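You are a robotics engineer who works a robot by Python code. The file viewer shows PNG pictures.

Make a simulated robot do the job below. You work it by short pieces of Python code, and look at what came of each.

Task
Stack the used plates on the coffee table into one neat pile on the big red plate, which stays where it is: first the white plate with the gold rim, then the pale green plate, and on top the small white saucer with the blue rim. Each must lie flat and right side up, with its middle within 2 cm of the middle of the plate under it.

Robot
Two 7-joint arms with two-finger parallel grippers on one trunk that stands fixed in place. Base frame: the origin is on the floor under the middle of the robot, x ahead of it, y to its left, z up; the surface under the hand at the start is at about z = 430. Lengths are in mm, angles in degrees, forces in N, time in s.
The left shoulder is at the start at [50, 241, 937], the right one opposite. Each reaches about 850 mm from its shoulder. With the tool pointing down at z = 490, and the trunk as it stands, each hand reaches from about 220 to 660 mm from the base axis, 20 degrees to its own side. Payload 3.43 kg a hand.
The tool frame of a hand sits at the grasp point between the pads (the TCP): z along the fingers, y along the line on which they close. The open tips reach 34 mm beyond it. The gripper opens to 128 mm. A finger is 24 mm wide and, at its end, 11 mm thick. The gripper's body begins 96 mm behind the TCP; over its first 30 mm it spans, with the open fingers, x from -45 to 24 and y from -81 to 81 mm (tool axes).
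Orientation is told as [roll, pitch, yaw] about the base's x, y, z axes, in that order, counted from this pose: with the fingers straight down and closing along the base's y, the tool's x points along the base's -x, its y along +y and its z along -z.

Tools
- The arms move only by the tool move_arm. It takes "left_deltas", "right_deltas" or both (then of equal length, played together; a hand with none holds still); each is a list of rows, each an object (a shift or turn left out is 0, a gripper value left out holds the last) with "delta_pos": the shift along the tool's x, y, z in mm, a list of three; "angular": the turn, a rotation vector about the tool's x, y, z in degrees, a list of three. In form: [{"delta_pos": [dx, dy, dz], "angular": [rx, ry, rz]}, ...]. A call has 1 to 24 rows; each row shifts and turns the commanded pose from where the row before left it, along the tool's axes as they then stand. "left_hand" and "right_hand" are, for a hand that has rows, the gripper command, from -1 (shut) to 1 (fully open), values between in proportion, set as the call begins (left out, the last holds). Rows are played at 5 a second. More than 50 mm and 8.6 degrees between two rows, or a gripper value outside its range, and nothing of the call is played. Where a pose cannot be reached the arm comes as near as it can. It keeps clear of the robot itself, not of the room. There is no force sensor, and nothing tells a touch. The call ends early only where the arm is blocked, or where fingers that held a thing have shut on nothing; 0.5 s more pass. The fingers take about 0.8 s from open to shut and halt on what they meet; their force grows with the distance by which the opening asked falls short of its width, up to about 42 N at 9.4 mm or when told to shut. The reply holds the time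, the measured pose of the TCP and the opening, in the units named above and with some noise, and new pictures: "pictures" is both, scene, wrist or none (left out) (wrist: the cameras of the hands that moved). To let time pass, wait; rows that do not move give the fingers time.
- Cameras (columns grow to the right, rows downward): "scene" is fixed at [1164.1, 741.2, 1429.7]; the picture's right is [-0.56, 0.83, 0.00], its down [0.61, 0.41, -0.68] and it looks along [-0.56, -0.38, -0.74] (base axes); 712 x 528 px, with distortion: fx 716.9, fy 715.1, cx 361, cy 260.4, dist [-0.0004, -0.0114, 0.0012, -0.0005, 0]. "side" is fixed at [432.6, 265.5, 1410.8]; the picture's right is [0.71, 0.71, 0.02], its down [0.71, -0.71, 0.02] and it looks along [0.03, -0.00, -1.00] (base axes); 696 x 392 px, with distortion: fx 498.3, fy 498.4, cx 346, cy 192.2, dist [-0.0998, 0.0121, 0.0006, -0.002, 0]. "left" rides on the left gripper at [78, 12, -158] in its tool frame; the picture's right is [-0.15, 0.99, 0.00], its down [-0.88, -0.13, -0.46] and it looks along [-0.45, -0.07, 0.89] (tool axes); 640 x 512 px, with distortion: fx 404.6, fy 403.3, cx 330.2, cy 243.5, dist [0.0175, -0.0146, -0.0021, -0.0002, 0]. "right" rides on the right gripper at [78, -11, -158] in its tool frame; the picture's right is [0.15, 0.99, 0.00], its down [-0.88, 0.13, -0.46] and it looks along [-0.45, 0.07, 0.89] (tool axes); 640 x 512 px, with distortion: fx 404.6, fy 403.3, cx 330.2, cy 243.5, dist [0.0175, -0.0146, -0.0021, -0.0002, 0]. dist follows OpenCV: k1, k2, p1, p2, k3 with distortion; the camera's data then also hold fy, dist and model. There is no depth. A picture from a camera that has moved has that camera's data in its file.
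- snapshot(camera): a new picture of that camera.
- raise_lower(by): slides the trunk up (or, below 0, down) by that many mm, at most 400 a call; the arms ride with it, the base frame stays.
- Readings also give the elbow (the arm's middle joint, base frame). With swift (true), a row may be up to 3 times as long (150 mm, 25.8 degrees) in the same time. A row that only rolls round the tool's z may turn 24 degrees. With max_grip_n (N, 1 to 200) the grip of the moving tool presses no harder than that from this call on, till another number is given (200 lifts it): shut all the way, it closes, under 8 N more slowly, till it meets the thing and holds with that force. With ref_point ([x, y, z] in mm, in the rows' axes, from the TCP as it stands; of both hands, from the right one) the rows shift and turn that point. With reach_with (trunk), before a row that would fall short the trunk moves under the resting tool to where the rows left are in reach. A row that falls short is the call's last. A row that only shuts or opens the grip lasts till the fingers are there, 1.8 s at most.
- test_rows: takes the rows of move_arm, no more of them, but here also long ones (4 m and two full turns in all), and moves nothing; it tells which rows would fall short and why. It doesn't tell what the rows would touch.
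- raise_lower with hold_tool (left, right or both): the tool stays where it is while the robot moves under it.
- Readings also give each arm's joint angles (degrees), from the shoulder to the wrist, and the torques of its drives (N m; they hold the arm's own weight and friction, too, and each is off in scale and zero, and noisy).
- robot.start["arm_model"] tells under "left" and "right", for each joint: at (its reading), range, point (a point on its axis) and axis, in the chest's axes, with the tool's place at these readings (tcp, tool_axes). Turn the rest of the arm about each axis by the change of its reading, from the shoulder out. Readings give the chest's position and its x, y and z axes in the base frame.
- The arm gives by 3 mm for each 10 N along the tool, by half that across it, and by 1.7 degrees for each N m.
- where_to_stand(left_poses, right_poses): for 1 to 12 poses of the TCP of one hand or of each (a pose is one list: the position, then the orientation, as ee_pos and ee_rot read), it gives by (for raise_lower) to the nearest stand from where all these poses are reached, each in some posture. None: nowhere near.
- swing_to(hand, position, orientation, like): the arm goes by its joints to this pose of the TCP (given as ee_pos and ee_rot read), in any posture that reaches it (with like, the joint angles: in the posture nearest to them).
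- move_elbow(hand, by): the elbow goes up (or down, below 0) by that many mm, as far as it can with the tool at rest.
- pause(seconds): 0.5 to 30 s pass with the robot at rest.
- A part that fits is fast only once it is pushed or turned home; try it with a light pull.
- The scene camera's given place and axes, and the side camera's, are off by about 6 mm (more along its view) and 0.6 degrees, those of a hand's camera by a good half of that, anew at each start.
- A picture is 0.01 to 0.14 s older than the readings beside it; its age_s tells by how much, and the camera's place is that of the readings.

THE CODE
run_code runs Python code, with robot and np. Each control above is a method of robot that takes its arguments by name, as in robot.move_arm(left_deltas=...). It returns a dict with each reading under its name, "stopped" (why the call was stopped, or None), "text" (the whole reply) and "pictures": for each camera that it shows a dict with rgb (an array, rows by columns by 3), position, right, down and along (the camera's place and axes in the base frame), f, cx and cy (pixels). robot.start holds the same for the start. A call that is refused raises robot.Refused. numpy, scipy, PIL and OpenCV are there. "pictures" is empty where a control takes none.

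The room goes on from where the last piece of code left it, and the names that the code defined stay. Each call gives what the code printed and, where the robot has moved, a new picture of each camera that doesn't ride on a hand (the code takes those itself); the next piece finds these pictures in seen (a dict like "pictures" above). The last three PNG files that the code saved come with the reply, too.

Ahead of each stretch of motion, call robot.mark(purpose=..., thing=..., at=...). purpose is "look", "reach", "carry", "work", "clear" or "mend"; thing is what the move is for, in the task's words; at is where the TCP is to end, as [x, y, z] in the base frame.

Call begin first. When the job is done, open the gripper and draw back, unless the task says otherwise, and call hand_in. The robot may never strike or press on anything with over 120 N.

Request:
begin()

```text
The code runs in /workdir/runs/start0.
clock: 0.0
left_ee_pos: [336.4, 416.1, 668.9]
left_ee_rot: [0.0, 0.0, 0.0]
left_opening: 127.9
left_joint angles: [3.0, 88.7, -8.4, 120.4, 86.2, -86.0, 30.7]
left_joint torques: [5.67, 9.75, 5.87, 0.11, -0.02, 0.05, -0.01]
left_elbow: [68.7, 552.2, 929.5]
right_ee_pos: [433.1, 77.3, 735.1]
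right_ee_rot: [0.0, 0.1, 0.0]
right_opening: 128.3
right_joint angles: [102.6, -1.8, -99.2, 78.1, -75.6, 83.4, -101.9]
right_joint torques: [13.07, 0.86, 5.65, 0.02, 0.05, 0.0, 0.01]
right_elbow: [351.3, -211.5, 999.8]
trunk travel left (down, up): [-108.0, 293.0]
chest position: [-1.0, 0.7, 937.7]
chest axes: [[1.0, 0.0, 0.0], [0.0, 1.0, 0.0], [0.0, 0.0, 1.0]]
at 0 s; pictures: scene, side
```

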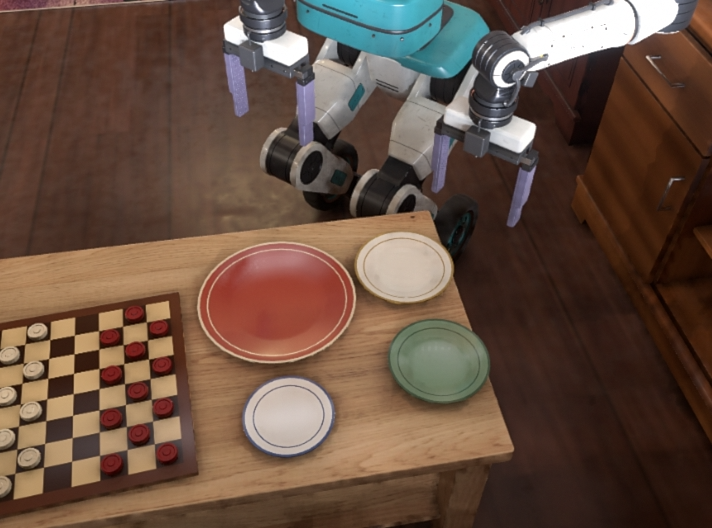

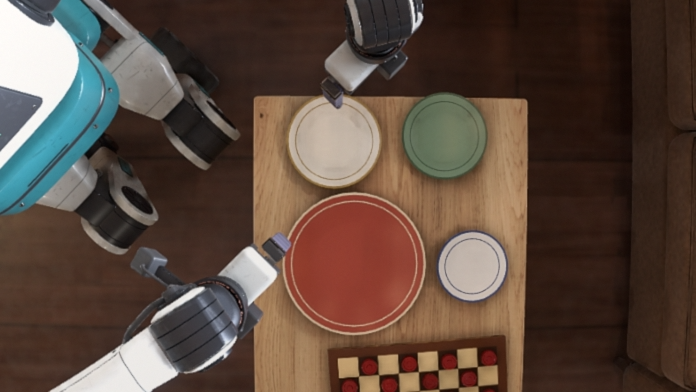

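```python
import cv2, os
from PIL import Image
S=robot.start
print(S.keys())
print(S['arm_model'])
P={}
for c in ['scene','side','left','right']:
    r=robot.snapshot(camera=c)
    P[c]=r['pictures'][c]
    print(c,{k:v for k,v in P[c].items() if k!='rgb'})
    Image.fromarray(P[c]['rgb']).save(f'{c}0.png')
def crop(p,box,s,name):
    im=Image.fromarray(p['rgb']).crop(box); im=im.resize((im.width*s,im.height*s),Image.BICUBIC); im.save(name)
crop(P['scene'],(170,190,540,480),4,'a.png')
crop(P['side'],(240,70,550,360),4,'b.png')
Image.fromarray(np.hstack([P['left']['rgb'],P['right']['rgb']])).save('c.png')
print(os.getcwd())
```

```text
dict_keys(['stopped', 'text', 'clock', 'left_ee_pos', 'left_ee_rot', 'left_opening', 'left_joint angles', 'left_joint torques', 'left_elbow', 'right_ee_pos', 'right_ee_rot', 'right_opening', 'right_joint angles', 'right_joint torques', 'right_elbow', 'trunk travel left (down, up)', 'chest position', 'chest axes', 'pictures', 'arm_model'])
{'left': {'at': [3.04, 88.74, -8.42, 120.44, 86.18, -86.0, 30.71], 'range': [[-66.0, 170.0], [-23.0, 147.0], [-147.0, 147.0], [2.0, 144.0], [-164.0, 164.0], [-115.0, 115.0], [-172.0, 172.0]], 'point': [[50.0, 176.8, 0.0], [50.0, 241.2, 0.0], [50.1, 334.1, -2.0], [70.3, 551.0, -8.7], [162.7, 519.3, -16.7], [337.7, 415.4, -31.0], [337.7, 415.4, -86.0]], 'axis': [[0.0, -1.0, 0.0], [0.9986, 0.0, 0.053], [-0.0012, -0.9998, 0.022], [-0.0939, -0.0218, -0.9953], [-0.8577, 0.5094, 0.0698], [-0.5106, -0.8598, 0.0], [0.0, 0.0001, 1.0]], 'slides': [False, False, False, False, False, False, False], 'tcp': [337.7, 415.4, -267.0], 'tool_axes': [[-1.0, -0.0001, 0.0], [-0.0001, 1.0, -0.0001], [0.0, -0.0001, -1.0]]}, 'right': {'at': [102.64, -1.79, -99.2, 78.08, -75.59, 83.37, -101.93], 'range': [[-66.0, 170.0], [-23.0, 147.0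], [-147.0, 147.0], [2.0, 144.0], [-164.0, 164.0], [-115.0, 115.0], [-172.0, 172.0]], 'point': [[50.0, -176.7, 0.0], [50.0, -241.1, 0.0], [140.7, -238.2, 20.3], [352.4, -211.7, 64.5], [391.3, -121.9, 58.5], [433.4, 76.4, 35.3], [433.4, 76.4, -19.7]], 'axis': [[0.0, -1.0, 0.0], [0.2188, 0.0, -0.9758], [0.9753, 0.0313, 0.2186], [-0.2208, 0.1598, 0.9621], [0.2062, 0.9718, -0.1141], [-0.9782, 0.2075, -0.0004], [0.0006, 0.0013, -1.0]], 'slides': [False, False, False, False, False, False, False], 'tcp': [433.5, 76.7, -200.7], 'tool_axes': [[-1.0, 0.0007, -0.0006], [0.0007, 1.0, 0.0013], [0.0006, 0.0013, -1.0]]}}
scene {'position': array([1164.1,  741.2, 1429.7]), 'right': array([-0.5621,  0.8271,  0.    ]), 'down': array([ 0.6082,  0.4133, -0.6777]), 'along': array([-0.5605, -0.3809, -0.7353]), 'f': 716.9, 'cx': 361.0, 'cy': 260.4, 'fy': 715.1, 'dist': array([-0.0004, -0.0114,  0.0012, -0.0005,  0.    ]), 'model': 'radial', 'age_s': 0.105}
side {'position': array([ 432.6,  265.5, 1410.8]), 'right': array([0.707 , 0.707 , 0.0169]), 'down': array([ 0.7067, -0.7072,  0.0213]), 'along': array([ 0.027 , -0.0031, -0.9996]), 'f': 498.3, 'cx': 346.0, 'cy': 192.2, 'fy': 498.4, 'dist': array([-0.0998,  0.0121,  0.0006, -0.002 ,  0.    ]), 'model': 'radial', 'age_s': 0.1}
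left {'position': array([260.8, 426.5, 829.4]), 'right': array([1.463e-01, 9.892e-01, 1.000e-04]), 'down': array([ 0.8803, -0.1302,  0.4561]), 'along': array([ 0.4512, -0.0667, -0.8899]), 'f': 404.6, 'cx': 330.2, 'cy': 243.5, 'fy': 403.3, 'dist': array([ 0.0175, -0.0146, -0.0021, -0.0002,  0.    ]), 'model': 'radial', 'age_s': 0.103}
right {'position': array([356. ,  66. , 895.3]), 'right': array([-0.1453,  0.9894,  0.0016]), 'down': array([0.8801, 0.1286, 0.4569]), 'along': array([ 0.4518,  0.0678, -0.8895]), 'f': 404.6, 'cx': 330.2, 'cy': 243.5, 'fy': 403.3, 'dist': array([ 0.0175, -0.0146, -0.0021, -0.0002,  0.    ]), 'model': 'radial', 'age_s': 0.099}
/workdir/runs/start0
at 0 s; pictures: a.png, b.png, c.png
```

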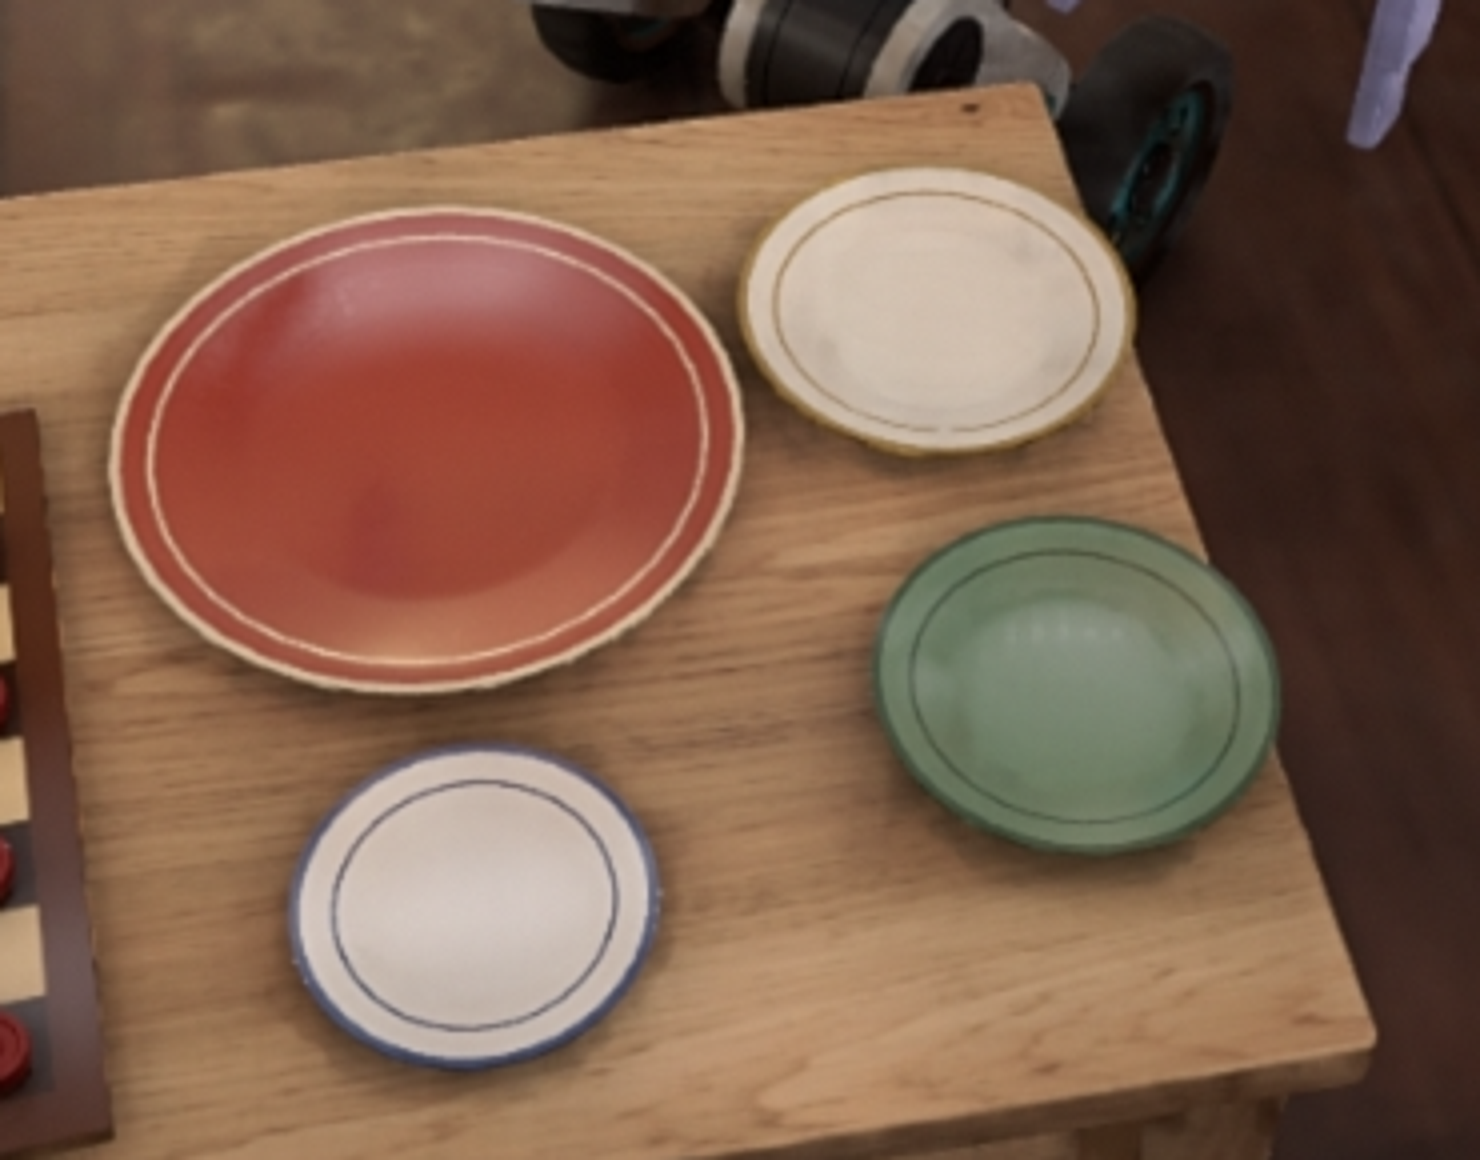

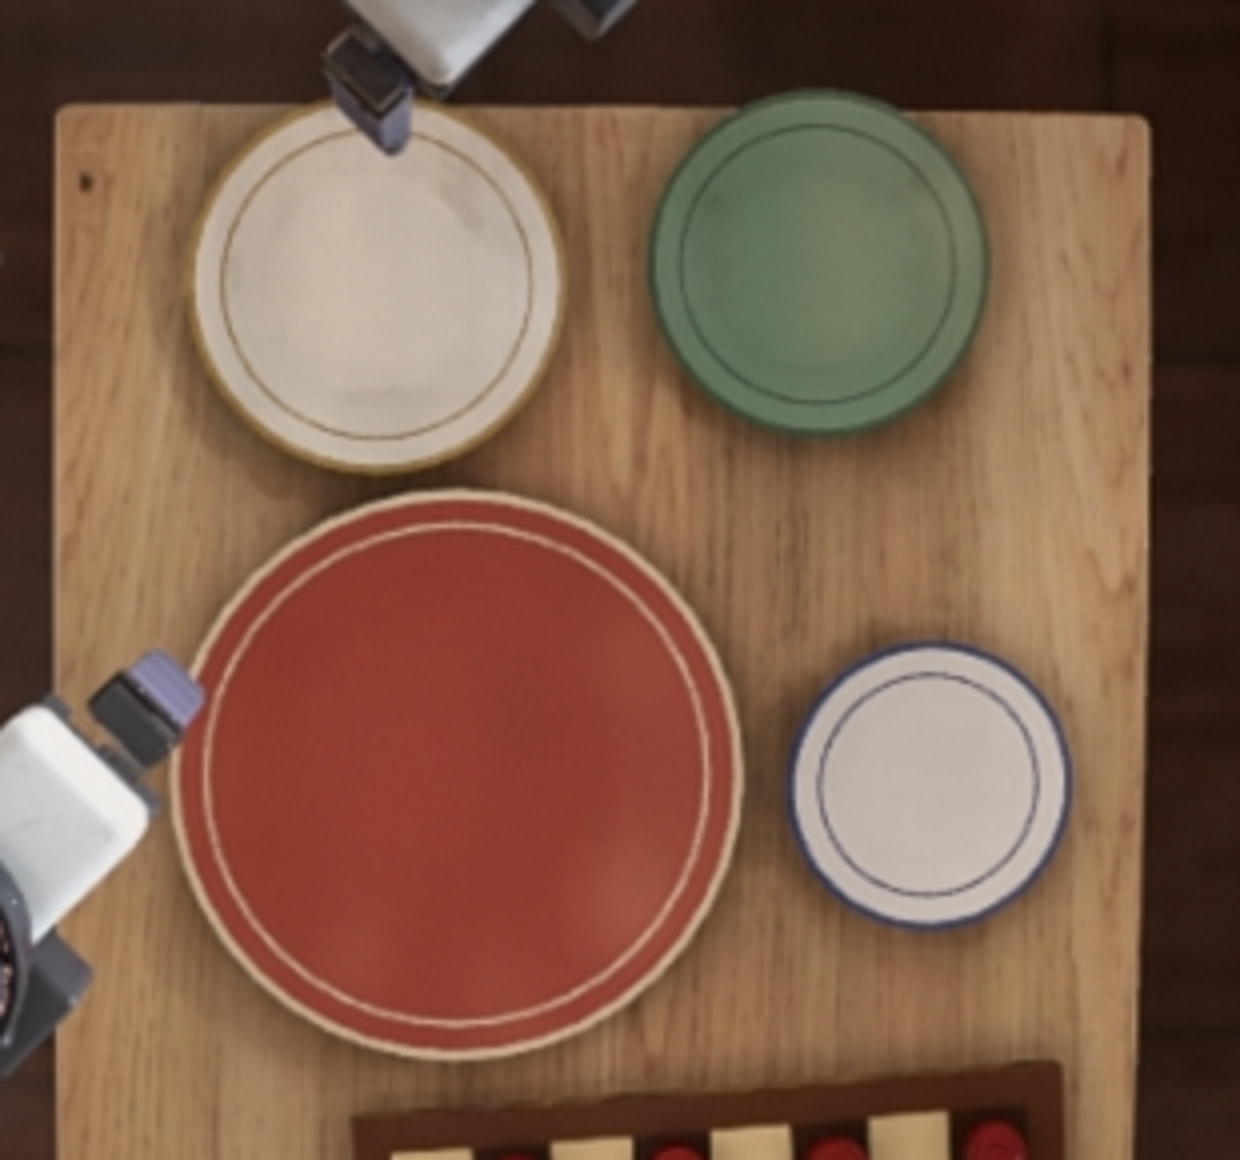

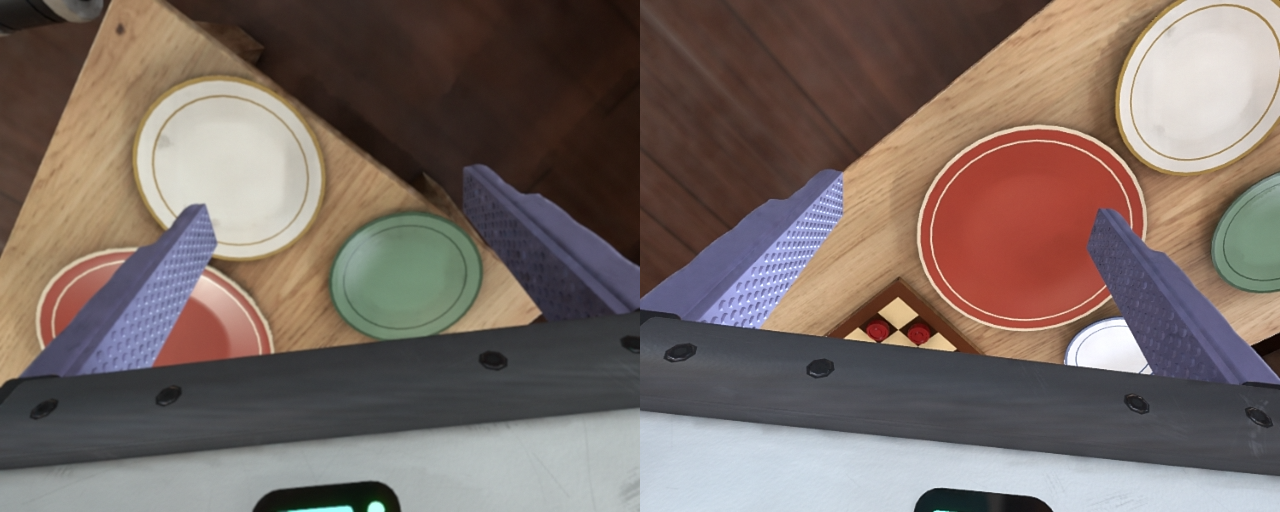

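```python
from scipy.spatial.transform import Rotation as Rot
from scipy.optimize import least_squares
from scipy.ndimage import map_coordinates, gaussian_filter
def camR(p):
    M=np.array([p['right'],p['down'],p['along']]); U,_,Vt=np.linalg.svd(M); return U@Vt
def Kof(p): return np.array([[p['f'],0,p['cx']],[0,p['fy'],p['cy']],[0,0,1.]])
def proj(p,X,d=None):
    X=np.atleast_2d(np.array(X,float)); R=camR(p); c=np.array(p['position'],float)
    if d is not None:
        c=c+R.T@d[:3]; R=Rot.from_rotvec(np.radians(d[3:])).as_matrix()@R
    Y=(X-c)@R.T; x=Y[:,0]/Y[:,2]; y=Y[:,1]/Y[:,2]; k1,k2,p1,p2,k3=p['dist']; r2=x*x+y*y
    f=1+k1*r2+k2*r2**2+k3*r2**3
    xd=x*f+2*p1*x*y+p2*(r2+2*x*x); yd=y*f+p1*(r2+2*y*y)+2*p2*x*y
    return np.c_[p['f']*xd+p['cx'],p['fy']*yd+p['cy']]
def ray(p,uv,d=None):
    uv=np.atleast_2d(np.array(uv,float)); R=camR(p); c=np.array(p['position'],float)
    if d is not None:
        c=c+R.T@d[:3]; R=Rot.from_rotvec(np.radians(d[3:])).as_matrix()@R
    n=cv2.undistortPoints(uv.reshape(-1,1,2),Kof(p),np.array(p['dist'])).reshape(-1,2)
    v=np.c_[n,np.ones(len(n))]@R
    return c,v/np.linalg.norm(v,axis=1)[:,None]
def onz(p,uv,z,d=None):
    c,v=ray(p,uv,d); return c+v*((z-c[2])/v[:,2])[:,None]
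def tri(obs):
    A=np.zeros((3,3)); b=np.zeros(3)
    for o in obs:
        c,v=ray(*o); v=v[0]; M=np.eye(3)-np.outer(v,v); A+=M; b+=M@c
    return np.linalg.solve(A,b)
def A_(x,y): return (170+(x+.5)/4-.5,190+(y+.5)/4-.5)
def B_(x,y): return (240+(x+.5)/4-.5,70+(y+.5)/4-.5)
print('corner1',tri([(P['scene'],A_(1035,82)),(P['side'],B_(55,103))]))
print('corner2',tri([(P['scene'],A_(1378,1043)),(P['side'],B_(1150,115))]))
print('knot',tri([(P['scene'],A_(969,107)),(P['side'],B_(85,182))]),tri([(P['scene'],A_(969,107)),(P['left'],(119.5,29.5))]))
for n,a,b,e in [('red',(428,445),(457,774),(743,774)),('white',(937,308),(376,283),(565,283)),('green',(1076,683),(819,263),(989,263)),('saucer',(476,903),(930,785),(1072,785))]:
    X=tri([(P['scene'],A_(*a)),(P['side'],B_(*b))]); print(n,X,np.linalg.norm(onz(P['side'],B_(*e),X[2])[0]-onz(P['side'],B_(*b),X[2])[0]))
crop(P['left'],(20,0,560,380),3,'a.png')
crop(P['right'],(180,0,640,380),3,'b.png')
```

```text
corner1 [198.99428826 261.67067703 424.23044518]
corner2 [589.04981053 645.53410352 427.99648077]
knot [237.60910044 244.97682438 427.77864399] [228.69310174 234.44556652 411.4432531 ]
red [572.71956967 168.15595454 441.69637321] 140.77939101540488
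white [374.89764758 310.39677404 442.19174354] 91.93052439715403
green [520.99970418 470.11682458 442.9724208 ] 84.92380692243066
saucer [743.32070391 329.04754783 442.48215749] 72.16312986230909
at 0 s; pictures: a.png, b.png
```

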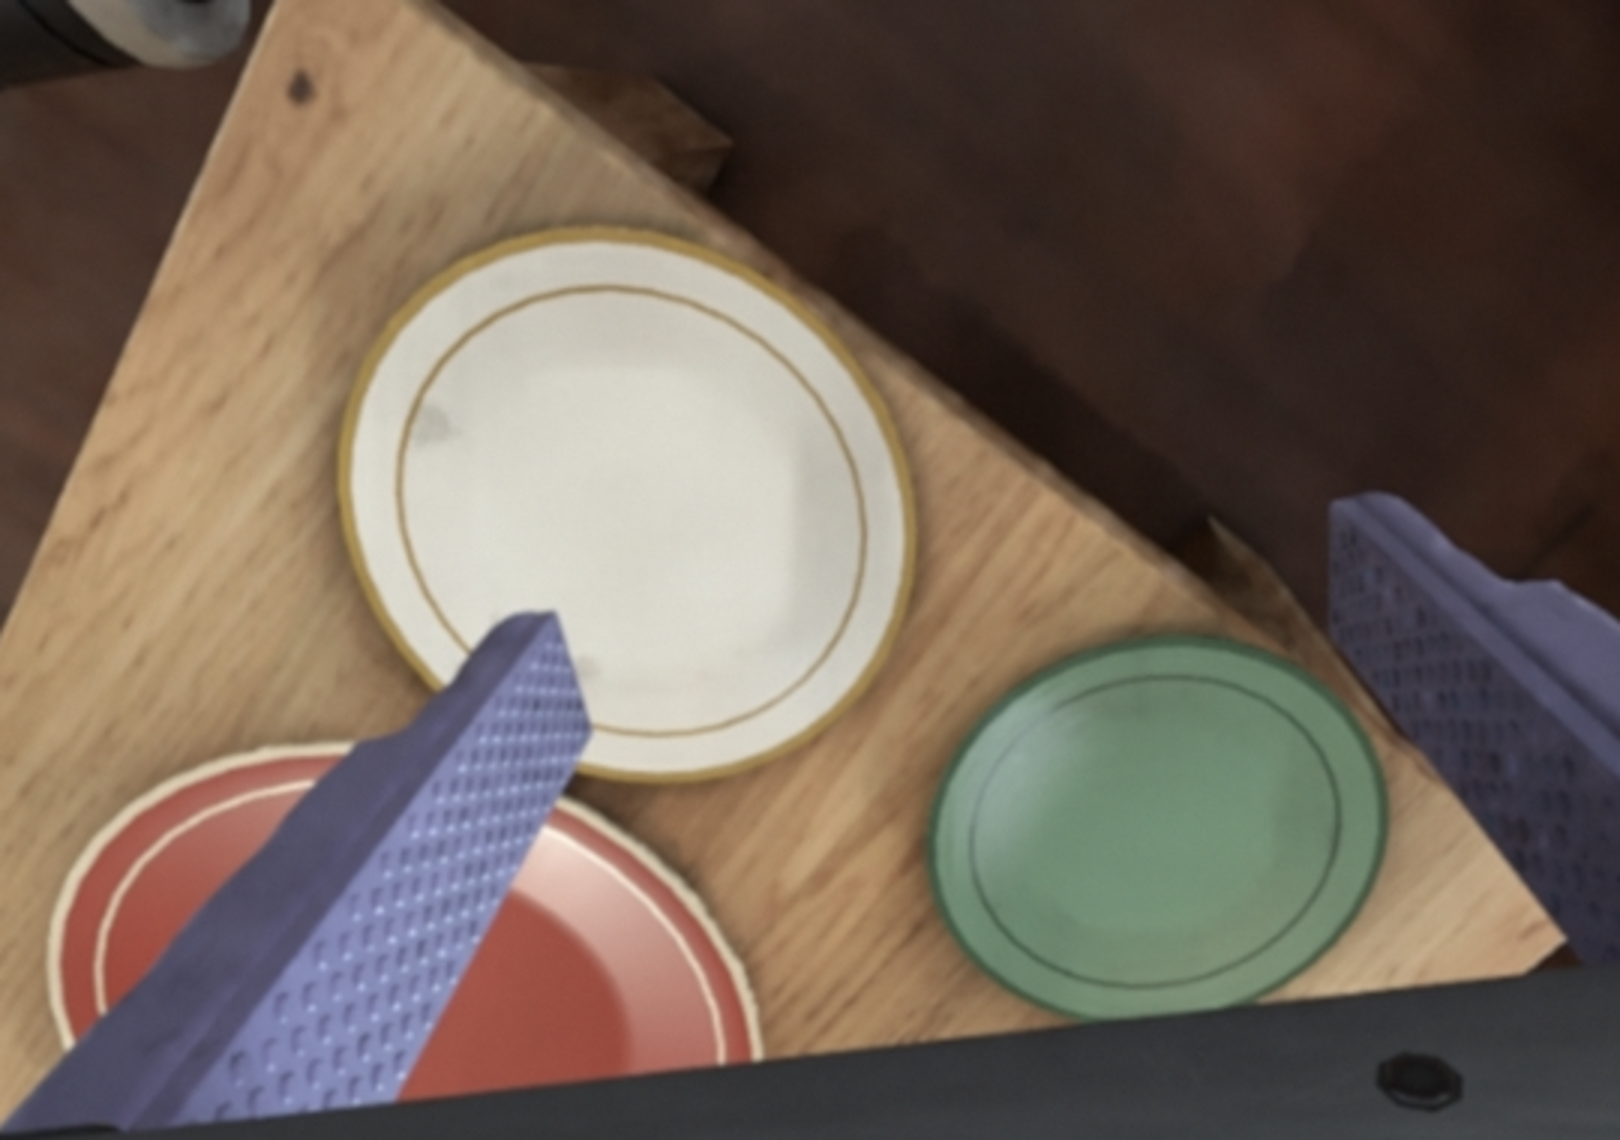

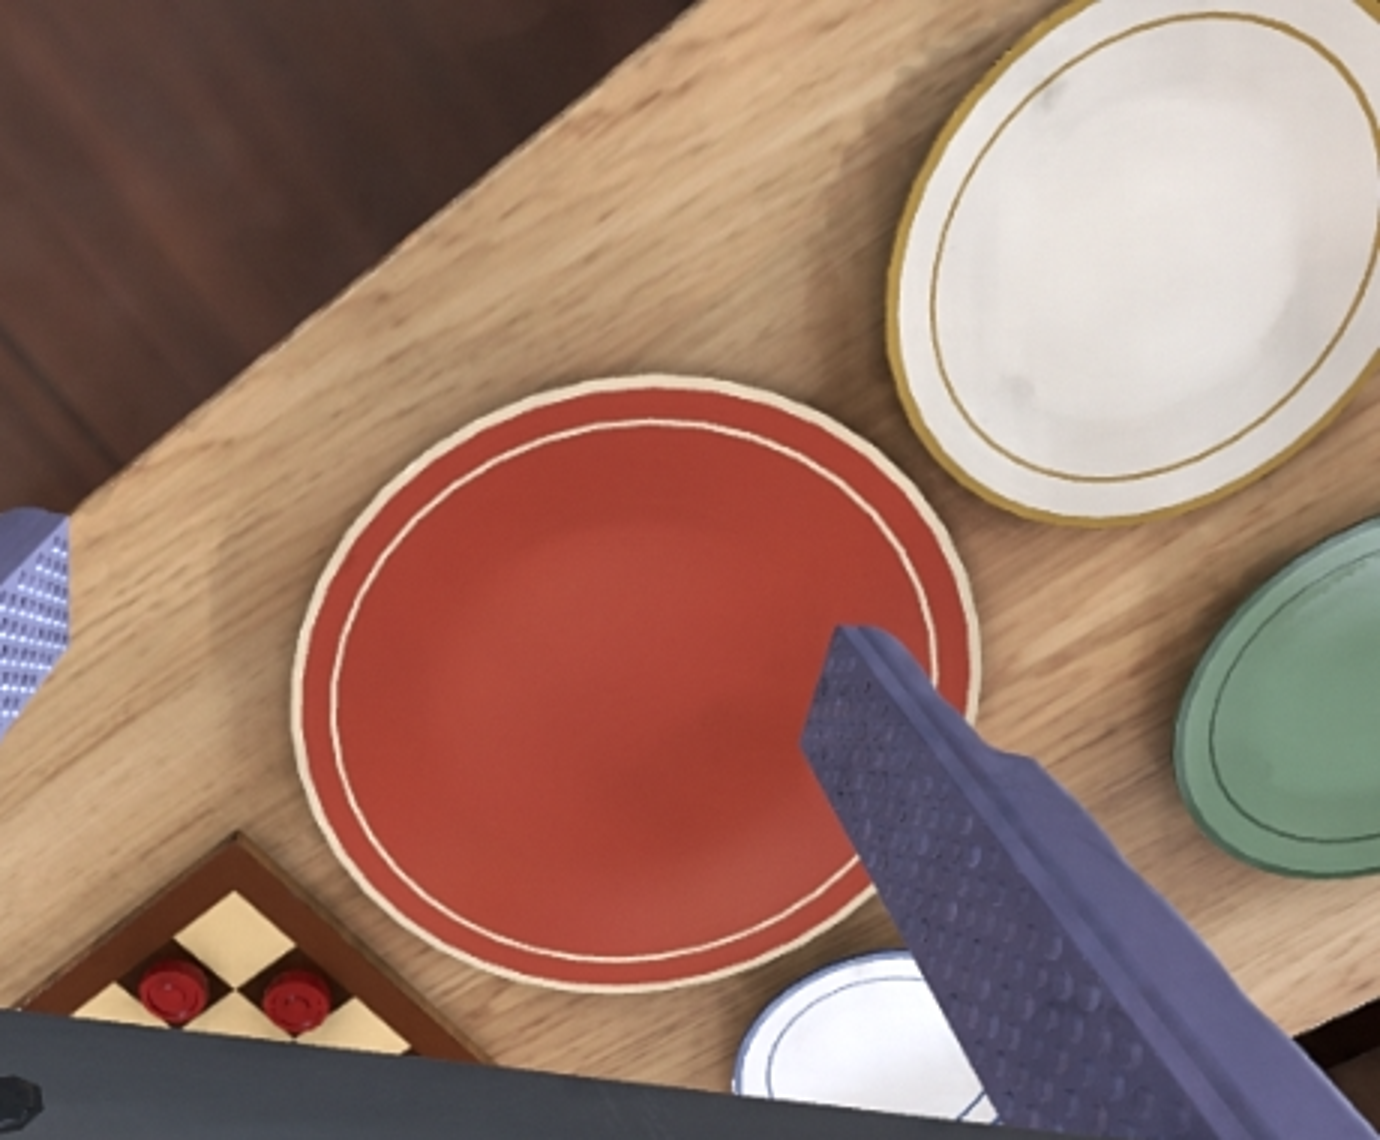

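```python
def avg(c,n=8):
    ps=[robot.snapshot(camera=c)['pictures'][c] for _ in range(n)]
    p=dict(ps[0]); p['img']=np.mean([q['rgb'].astype(float) for q in ps],0); p['rgb']=p['img'].round().astype(np.uint8)
    for k in ['position','right','down','along']: p[k]=np.mean([q[k] for q in ps],0)
    return p
P={c:avg(c) for c in ['scene','side','left','right']}
print(P['left']['position'],P['right']['position'])
def L_(x,y): return (20+(x+.5)/3-.5,(y+.5)/3-.5)
def R_(x,y): return (180+(x+.5)/3-.5,(y+.5)/3-.5)
init={('scene','red'):[A_(*q) for q in [(150,465),(450,236),(705,430),(400,663)]],
('scene','white'):[A_(*q) for q in [(776,303),(925,191),(1098,316),(940,430)]],
('scene','green'):[A_(*q) for q in [(911,675),(1060,551),(1240,700),(1090,822)]],
('scene','saucer'):[A_(*q) for q in [(334,910),(485,781),(617,900),(470,1028)]],
('side','red'):[B_(*q) for q in [(207,775),(457,524),(708,775),(457,1024)]],
('side','white'):[B_(*q) for q in [(222,283),(376,438),(531,283),(486,174)]],
('side','green'):[B_(*q) for q in [(681,263),(819,125),(955,263),(819,402)]],
('side','saucer'):[B_(*q) for q in [(820,785),(930,674),(1038,785),(928,895)]],
('left','white'):[L_(*q) for q in [(399,485),(605,288),(865,540),(660,735)]],
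('left','green'):[L_(*q) for q in [(971,845),(1165,676),(1340,820),(1140,987)]],
('left','red'):[L_(*q) for q in [(99,975),(300,784),(170,835),(560,827),(722,1040),(660,915)]],
('right','red'):[R_(*q) for q in [(333,710),(655,422),(934,660),(620,960)]],
('right','white'):[R_(*q) for q in [(933,310),(1215,14),(1100,479),(1360,290)]],
('right','green'):[R_(*q) for q in [(1212,740),(1350,842),(1370,555),(1260,630)]],
('right','saucer'):[R_(*q) for q in [(769,1075),(905,973),(810,1003)]]}
def fitc(xy):
    s=np.linalg.lstsq(np.c_[2*xy,np.ones(len(xy))],(xy**2).sum(1),rcond=None)[0]; return s[:2],np.sqrt(s[2]+s[:2]@s[:2])
def polar(p,c,z,rs,th,d=None):
    X=np.stack([c[0]+np.outer(np.cos(th),rs),c[1]+np.outer(np.sin(th),rs),np.full((len(th),len(rs)),z)],-1)
    uv=proj(p,X.reshape(-1,3),d); img=p.get('img',p['rgb'].astype(float))
    v=np.stack([map_coordinates(img[...,k],[uv[:,1],uv[:,0]],order=3,cval=0) for k in range(3)],-1)
    return v.reshape(len(th),len(rs),3),uv.reshape(len(th),len(rs),2)
masks={}
for c in P: masks[c]=np.ones(P[c]['rgb'].shape[:2],np.uint8)
cv2.fillPoly(masks['left'],[np.array([L_(*q) for q in [(490,600),(565,595),(605,730),(415,1085),(1900,925),(1900,1540),(-60,1540),(-60,1150),(340,730),(400,715)]]).astype(np.int32)],0)
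cv2.fillPoly(masks['right'],[np.array([R_(*q) for q in [(825,612),(900,615),(1000,735),(1050,750),(1380,1090),(1380,1540),(0,1540),(0,995),(975,1088),(788,745)]]).astype(np.int32)],0)
cv2.fillPoly(masks['side'],[np.array([B_(*q) for q in [(310,60),(380,170),(425,160),(460,80)]]).astype(np.int32),np.array([B_(*q) for q in [(100,680),(165,635),(220,700),(160,780)]]).astype(np.int32)],0)
for c in masks: masks[c][:3]=0;masks[c][-3:]=0;masks[c][:,:3]=0;masks[c][:,-3:]=0
th=np.radians(np.arange(0,360,3.))
def peak(sig,uv,mask):
    out=[]
    for s,u in zip(sig,uv):
        ui=u.round().astype(int)
        if (ui<0).any() or (ui[:,0]>=mask.shape[1]).any() or (ui[:,1]>=mask.shape[0]).any() or not mask[ui[:,1],ui[:,0]].all(): continue
        i=s.argmax()
        if 0<i<len(s)-1: out.append(u[i])
    return np.array(out)
OBS={}; strips=[]; CI={}
for (c,n),pts in init.items():
    p=P[c]; cc,r=fitc(onz(p,pts,440)[:,:2])
    for w in (5,3.5):
        rs=r+np.arange(-w,w,.1); v,uv=polar(p,cc,440,rs,th); g=v.mean(-1)*(1 if n=='red' else -1)
        q=peak(g,uv,masks[c]); xy=onz(p,q,440)[:,:2]; cc,r=fitc(xy)
    e=np.linalg.norm(xy-cc,axis=1)-r
    OBS[c,n,'ring']=q[abs(e)<1.5]; CI[c,n]=(cc,r)
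    print(c,n,cc.round(1),round(r,1),len(q),e.std().round(2))
    # inner edge of rim band
    rs=r+np.arange(5,20,.1); v,uv=polar(p,cc,440,rs,th); g=np.gradient(v.mean(-1),axis=1)*(1 if n=='red' else -1)
    if n=='white': g=-np.gradient(v[...,2]*.5+v.mean(-1)*.5,axis=1)
    # first strong peak
    g2=g.copy()
    for k in range(len(g)):
        s=g[k]; idx=[i for i in range(1,len(s)-1) if s[i]>=s[i-1] and s[i]>s[i+1] and s[i]>.55*s.max()]
        if idx: g2[k]=0; g2[k,idx[0]]=1
    q=peak(g2,uv,masks[c]); xy=onz(p,q,440)[:,:2]; ok=np.ones(len(q),bool)
    for t in (3,2,1,.8):
        c2,r2=fitc(xy[ok]); e=np.linalg.norm(xy-c2,axis=1)-r2; ok=abs(e)<t
    OBS[c,n,'band']=q[ok]; print('    band',c2.round(1),round(r2,1),ok.sum(),e[ok].std().round(2))
```

```text
[260.8 426.5 829.4] [356.   66.  895.3]
scene red [571.2 156. ] 123.3 120 0.62
    band [569.6 154.4] 136.6 86 0.53
scene white [377.6 302.3] 74.7 120 0.49
    band [374.4 300.6] 88.2 103 0.48
scene green [524.5 461.6] 67.7 120 0.31
    band [521.6 460.4] 81.1 120 0.37
scene saucer [746.4 319.6] 54.8 120 0.23
    band [745.4 318.6] 68.2 120 0.28
side red [568.7 174.4] 123.0 118 0.17
    band [569.1 174.1] 136.1 113 0.21
side white [370.8 316.7] 74.9 109 0.18
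    band [370.5 317. ] 88.4 107 0.22
side green [516.6 477.1] 67.9 120 0.18
    band [517. 478.] 81.4 118 0.22
side saucer [738.5 335.7] 54.8 120 0.22
    band [739.4 335.8] 68.3 120 0.21
left white [369.6 310.6] 76.1 105 0.11
    band [370.8 309.4] 90.4 105 0.13
left green [517.1 473.3] 68.9 120 0.11
    band [520.1 473.8] 83.2 101 0.12
left red [572.3 164.9] 125.5 38 0.16
    band [574.1 163.3] 139.3 42 0.16
right red [571.4 174.5] 124.9 102 0.22
    band [572.7 175.2] 138.8 103 0.28
right white [370.  317.6] 76.1 95 0.17
    band [369.8 320. ] 90.4 71 0.16
right green [517.2 481.5] 69.2 57 0.18
    band [518.6 485.8] 83.6 52 0.24
right saucer [739.9 334.9] 53.8 31 0.17
    band [742.4 337.1] 68.3 28 0.18
at 0 s; pictures: none, as the robot has not moved
```

```python
def ortho(p,z,d=None,x0=150,x1=900,y0=-100,y1=700,s=1.):
    xs=np.arange(x0,x1,s); ys=np.arange(y0,y1,s); X,Y=np.meshgrid(xs,ys,indexing='ij')
    uv=proj(p,np.c_[X.ravel(),Y.ravel(),np.full(X.size,z)],d).reshape(*X.shape,2).astype(np.float32)
    return cv2.remap(p.get('img',p['rgb']).astype(np.float32),uv[...,0],uv[...,1],cv2.INTER_CUBIC),uv
cams=['scene','side','left','right']; names=['red','white','green','saucer']
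sig={'scene':[4,4,7,.4,.4,.4],'side':[4,4,7,.4,.4,.4],'left':[2.2,2.2,3.5,.25,.25,.25],'right':[2.2,2.2,3.5,.25,.25,.25]}
def unpack(x):
    D={c:x[6*i:6*i+6] for i,c in enumerate(cams)}; Q={n:x[24+6*i:30+6*i] for i,n in enumerate(names)}; return D,Q
def res0(x):
    D,Q=unpack(x); r=[D[c]/sig[c] for c in cams]
    for (c,n,k),q in OBS.items():
        cx,cy,z1,r1,z2,r2=Q[n]; z,rr=(z1,r1) if k=='ring' else (z2,r2)
        r.append((np.linalg.norm(onz(P[c],q,z,D[c])[:,:2]-[cx,cy],axis=1)-rr)/.5)
    return np.concatenate(r)
x0=np.r_[np.zeros(24),[571,168,440,124,444,138],[372,312,440,75,444,89],[518,473,440,68,444,82],[741,330,440,55,444,68]]
s=least_squares(res0,x0,loss='soft_l1'); D,Q=unpack(s.x); x1=s.x
np.set_printoptions(precision=2,suppress=True,linewidth=150)
print(D,Q,np.std(s.fun[24:])*.5)
O={c:ortho(P[c],428,D[c]) for c in cams}
Image.fromarray(np.vstack([np.hstack([O['scene'][0],O['side'][0]]),np.hstack([O['left'][0],O['right'][0]])]).clip(0,255).astype(np.uint8)).save('a.png')
crop(P['scene'],(200,0,560,240),4,'b.png')
crop(P['side'],(110,0,440,392),3,'c.png')
```

```text
{'scene': array([ 4.25, -3.62,  6.77, -0.09, -0.38,  0.85]), 'side': array([-0.41,  1.17,  0.86,  0.02,  0.26,  0.03]), 'left': array([-1.9 ,  2.86,  1.99, -0.15, -0.07, -0.09]), 'right': array([ 3.56, -0.38,  0.39, -0.15,  0.45, -0.02])} {'red': array([564.86, 171.02, 450.07, 121.59, 452.73, 134.25]), 'white': array([369.13, 311.84, 448.57,  74.17, 452.66,  87.16]), 'green': array([513.31, 470.46, 448.28,  67.22, 452.71,  80.21]), 'saucer': array([734.27, 330.93, 444.44,  54.39, 446.87,  67.53])} 0.18626221634281112
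at 0 s; pictures: a.png, b.png, c.png
```

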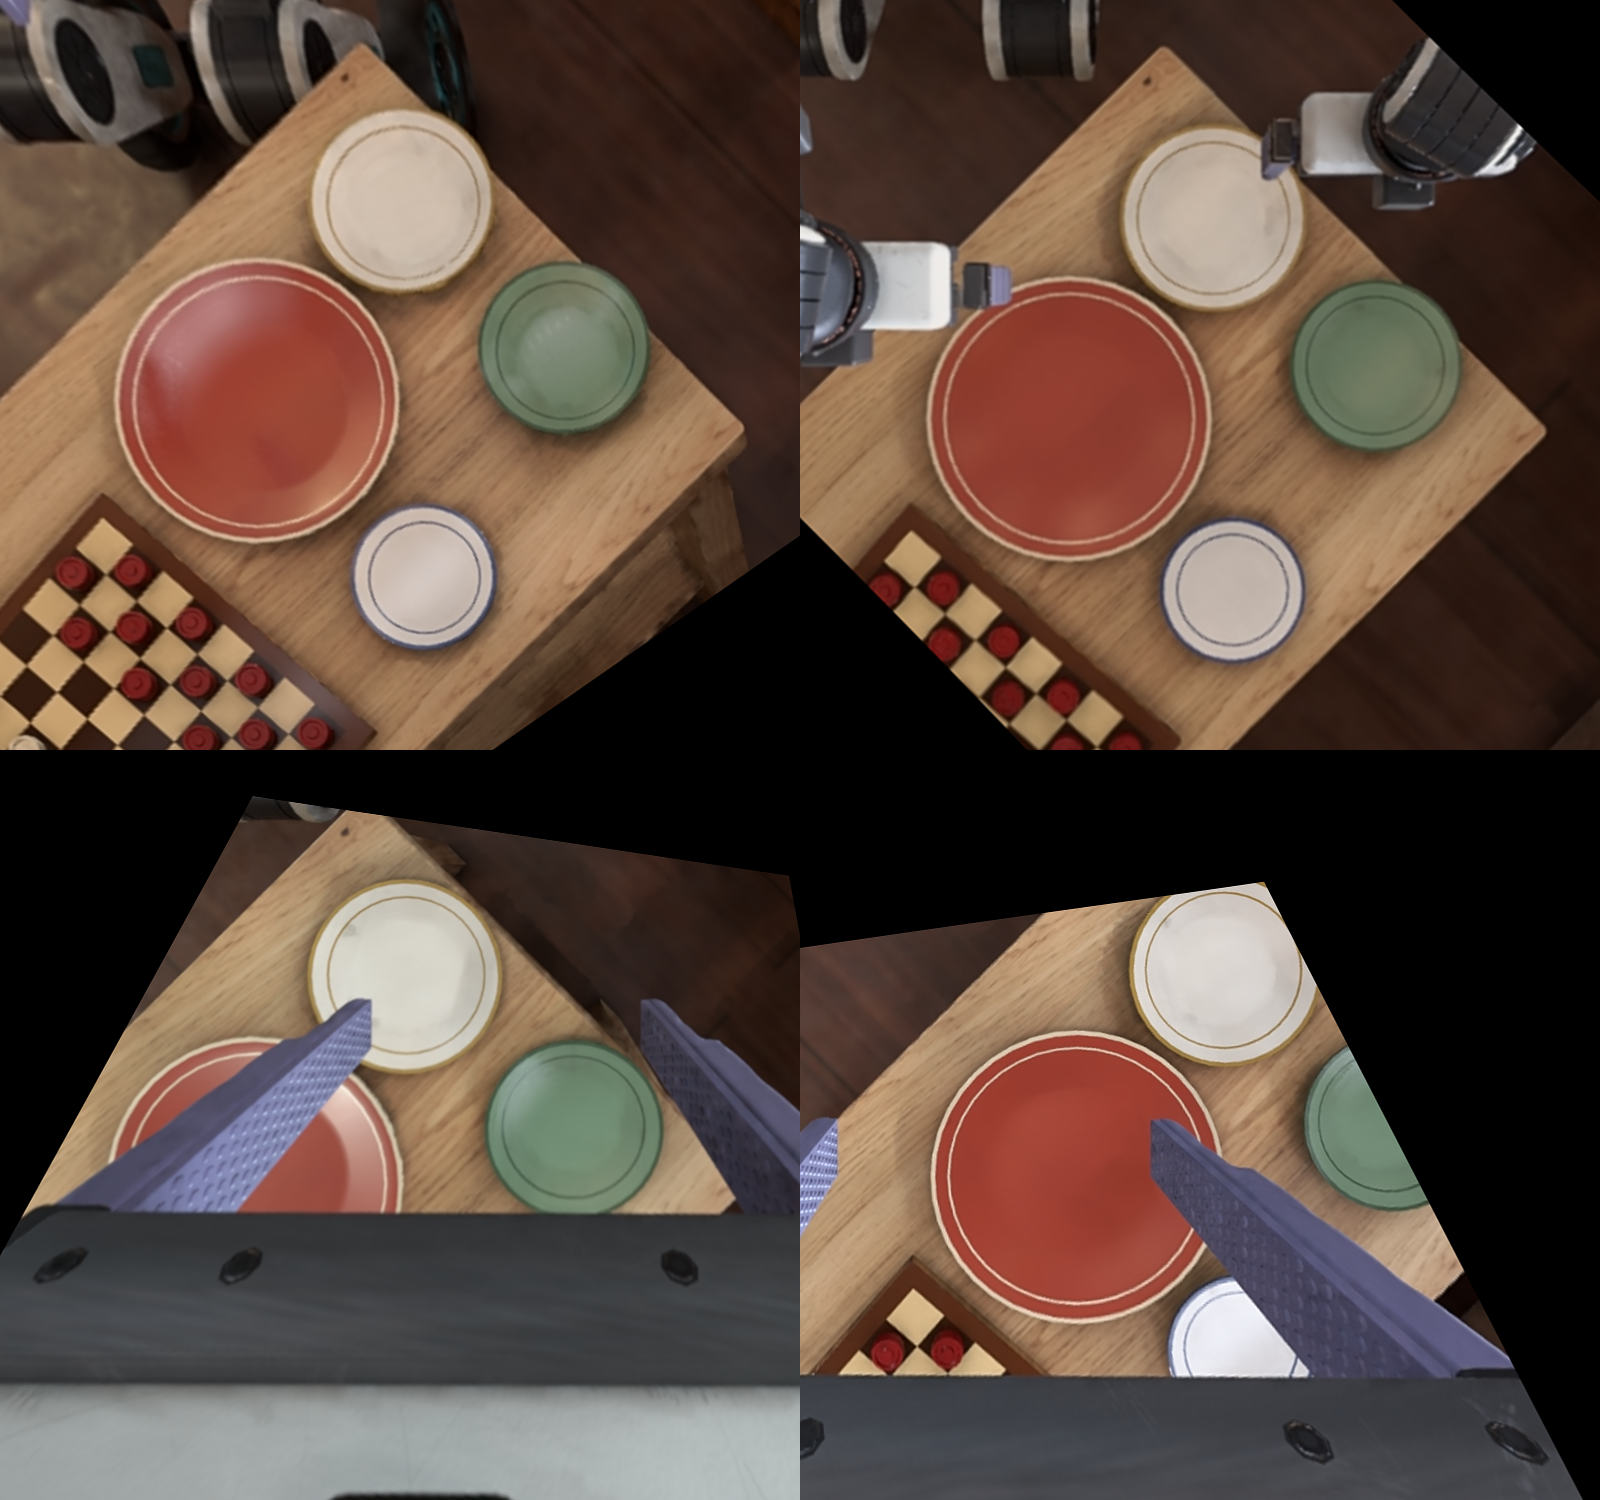

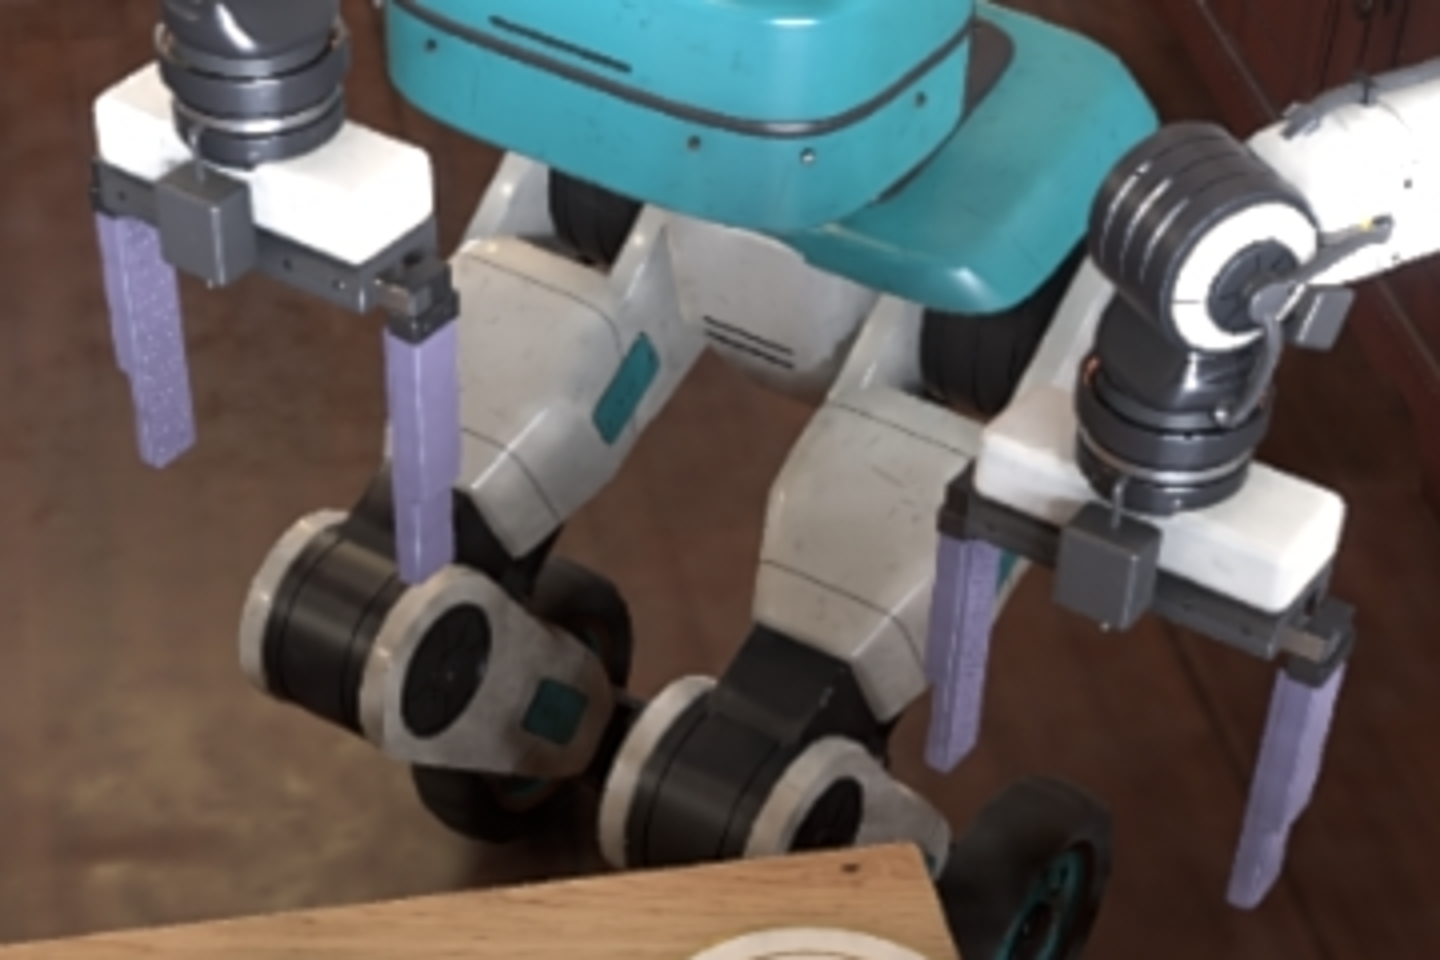

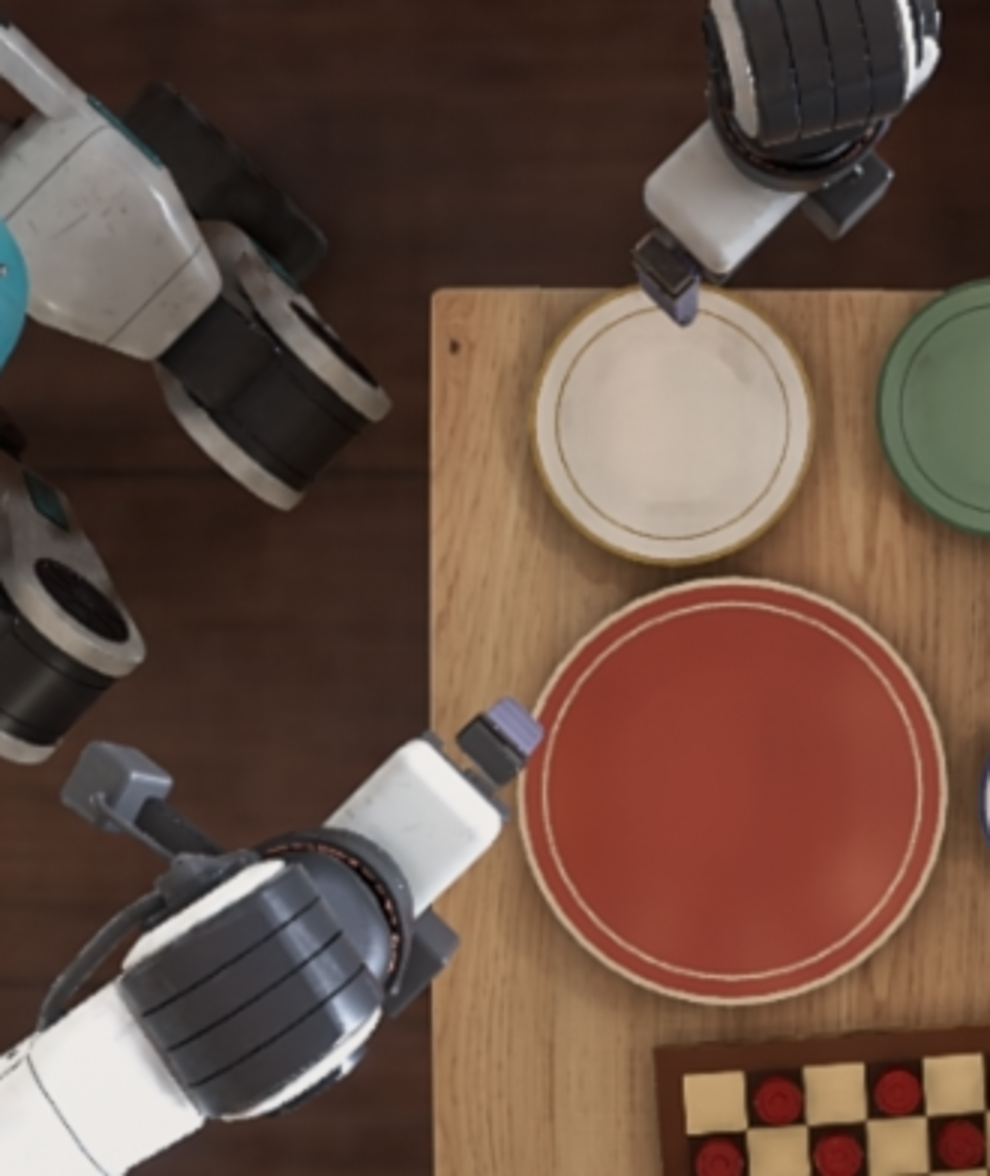

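```python
def hp(im):
    g=np.log(im.mean(-1)+5); return (gaussian_filter(g,1.2)-gaussian_filter(g,4)).astype(np.float32)
def woodmask(im):
    hsv=cv2.cvtColor(im.clip(0,255).astype(np.uint8),cv2.COLOR_RGB2HSV)
    m=(hsv[...,0]>8)&(hsv[...,0]<20)&(hsv[...,1]>60)&(hsv[...,1]<160)&(hsv[...,2]>105)
    X,Y=np.meshgrid(np.arange(150,900),np.arange(-100,700),indexing='ij')
    u=(X+Y)/2**.5; v=(X-Y)/2**.5
    m&=(u>330)&(u<860)&(v>-40)&(v<430)
    return cv2.erode(m.astype(np.uint8),np.ones((9,9),np.uint8))
H={c:hp(O[c][0].clip(0,255)) for c in cams}; WM={c:woodmask(O[c][0]) for c in cams}
MT=[];h=16;sr=6
for a,b in [('left','scene'),('right','scene'),('side','scene'),('left','right'),('left','side'),('right','side')]:
    sh=[]
    for i in range(30,720,10):
        for j in range(30,770,10):
            if WM[a][i-h:i+h+1,j-h:j+h+1].mean()<.99 or WM[b][i-h:i+h+1,j-h:j+h+1].mean()<.99: continue
            m=cv2.matchTemplate(H[b][i-h-sr:i+h+sr+1,j-h-sr:j+h+sr+1],H[a][i-h:i+h+1,j-h:j+h+1],cv2.TM_CCOEFF_NORMED)
            u,v=np.unravel_index(m.argmax(),m.shape)
            if m.max()<.75 or not(0<u<2*sr and 0<v<2*sr): continue
            du=u-sr+.5*(m[u-1,v]-m[u+1,v])/(m[u-1,v]-2*m[u,v]+m[u+1,v]); dv=v-sr+.5*(m[u,v-1]-m[u,v+1])/(m[u,v-1]-2*m[u,v]+m[u,v+1])
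            MT.append((a,proj(P[a],[150+i,-100+j,428],D[a])[0],b,proj(P[b],[150+i+du,-100+j+dv,428],D[b])[0])); sh.append((du,dv))
    print(a,b,len(sh),np.median(sh,0) if sh else None,np.std(sh,0) if sh else None)
G={}
for a,u,b,v in MT: G.setdefault((a,b),[]).append(np.r_[u,v])
G={k:np.array(v) for k,v in G.items()}
def res1(x):
    D,Q=unpack(x); r=[res0(x[:48])]
    for (a,b),m in G.items():
        r.append(((onz(P[a],m[:,:2],x[48],D[a])-onz(P[b],m[:,2:],x[48],D[b]))[:,:2]/1.).ravel())
    return np.concatenate(r)
s=least_squares(res1,np.r_[x1,428],loss='soft_l1'); x2=s.x; D,Q=unpack(x2); print(D,Q,x2[48])
# fingertip overlays
R0=np.diag([-1.,1,-1])
def Rof(e): return Rot.from_euler('xyz',e,degrees=True).as_matrix()@R0
def tips(r,hand):
    R=Rof(r[hand+'_ee_rot']); t=np.array(r[hand+'_ee_pos']); o=r[hand+'_opening']/2
    return np.array([t+R@[sx*12,sy*(o+k),34] for sy in(-1,1) for k in (0,11) for sx in(-1,1)])
def over(p,pts,s,box):
    im=cv2.resize(p['rgb'][box[1]:box[3],box[0]:box[2]],None,fx=s,fy=s,interpolation=cv2.INTER_CUBIC)
    for u,v in pts: cv2.circle(im,(int(round((u-box[0]+.5)*s-.5)),int(round((v-box[1]+.5)*s-.5))),2,(0,255,0),-1)
    return im
ims=[]
for c,hd in [('scene','left'),('scene','right'),('left','left'),('right','right')]:
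    uv=proj(P[c],tips(S,hd),D[c]); row=[]
    for k in (0,4):
        m=uv[k:k+4].mean(0).astype(int); row.append(over(P[c],uv,5,(m[0]-35,m[1]-35,m[0]+35,m[1]+35))); print(c,hd,m-35)
    ims.append(np.vstack(row))
Image.fromarray(np.hstack(ims)).save('a.png')
```

```text
left scene 23 [-5.2  -0.16] [0.06 0.11]
right scene 46 [-4.89 -4.43] [0.52 0.66]
side scene 275 [-4.16 -2.33] [0.42 0.4 ]
left right 66 [-0.82  4.26] [0.5  0.54]
left side 81 [-2.13  1.99] [0.87 0.86]
right side 78 [-1.13 -1.41] [0.6  0.86]
{'scene': array([ 5.35, -9.47, 27.06, -0.1 , -0.42,  0.84]), 'side': array([-0.81, -0.43, 11.29, -0.01,  0.26,  0.01]), 'left': array([-3.63,  5.51,  1.81, -0.14, -0.04, -0.08]), 'right': array([ 8.84,  0.29,  0.5 , -0.16,  0.5 , -0.05])} {'red': array([560.66, 173.86, 459.13, 119.12, 461.74, 131.52]), 'white': array([368.97, 311.89, 457.75,  72.66, 461.76,  85.38]), 'green': array([510.27, 467.23, 457.37,  65.86, 461.71,  78.59]), 'saucer': array([726.69, 330.44, 453.57,  53.28, 455.95,  66.16])} 442.6756100759506
scene left [403 155]
scene left [480 190]
scene right [202  78]
scene right [268 109]
left left [170 175]
left left [441 137]
right right [143 152]
right right [413 188]
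at 0 s; pictures: a.png
```

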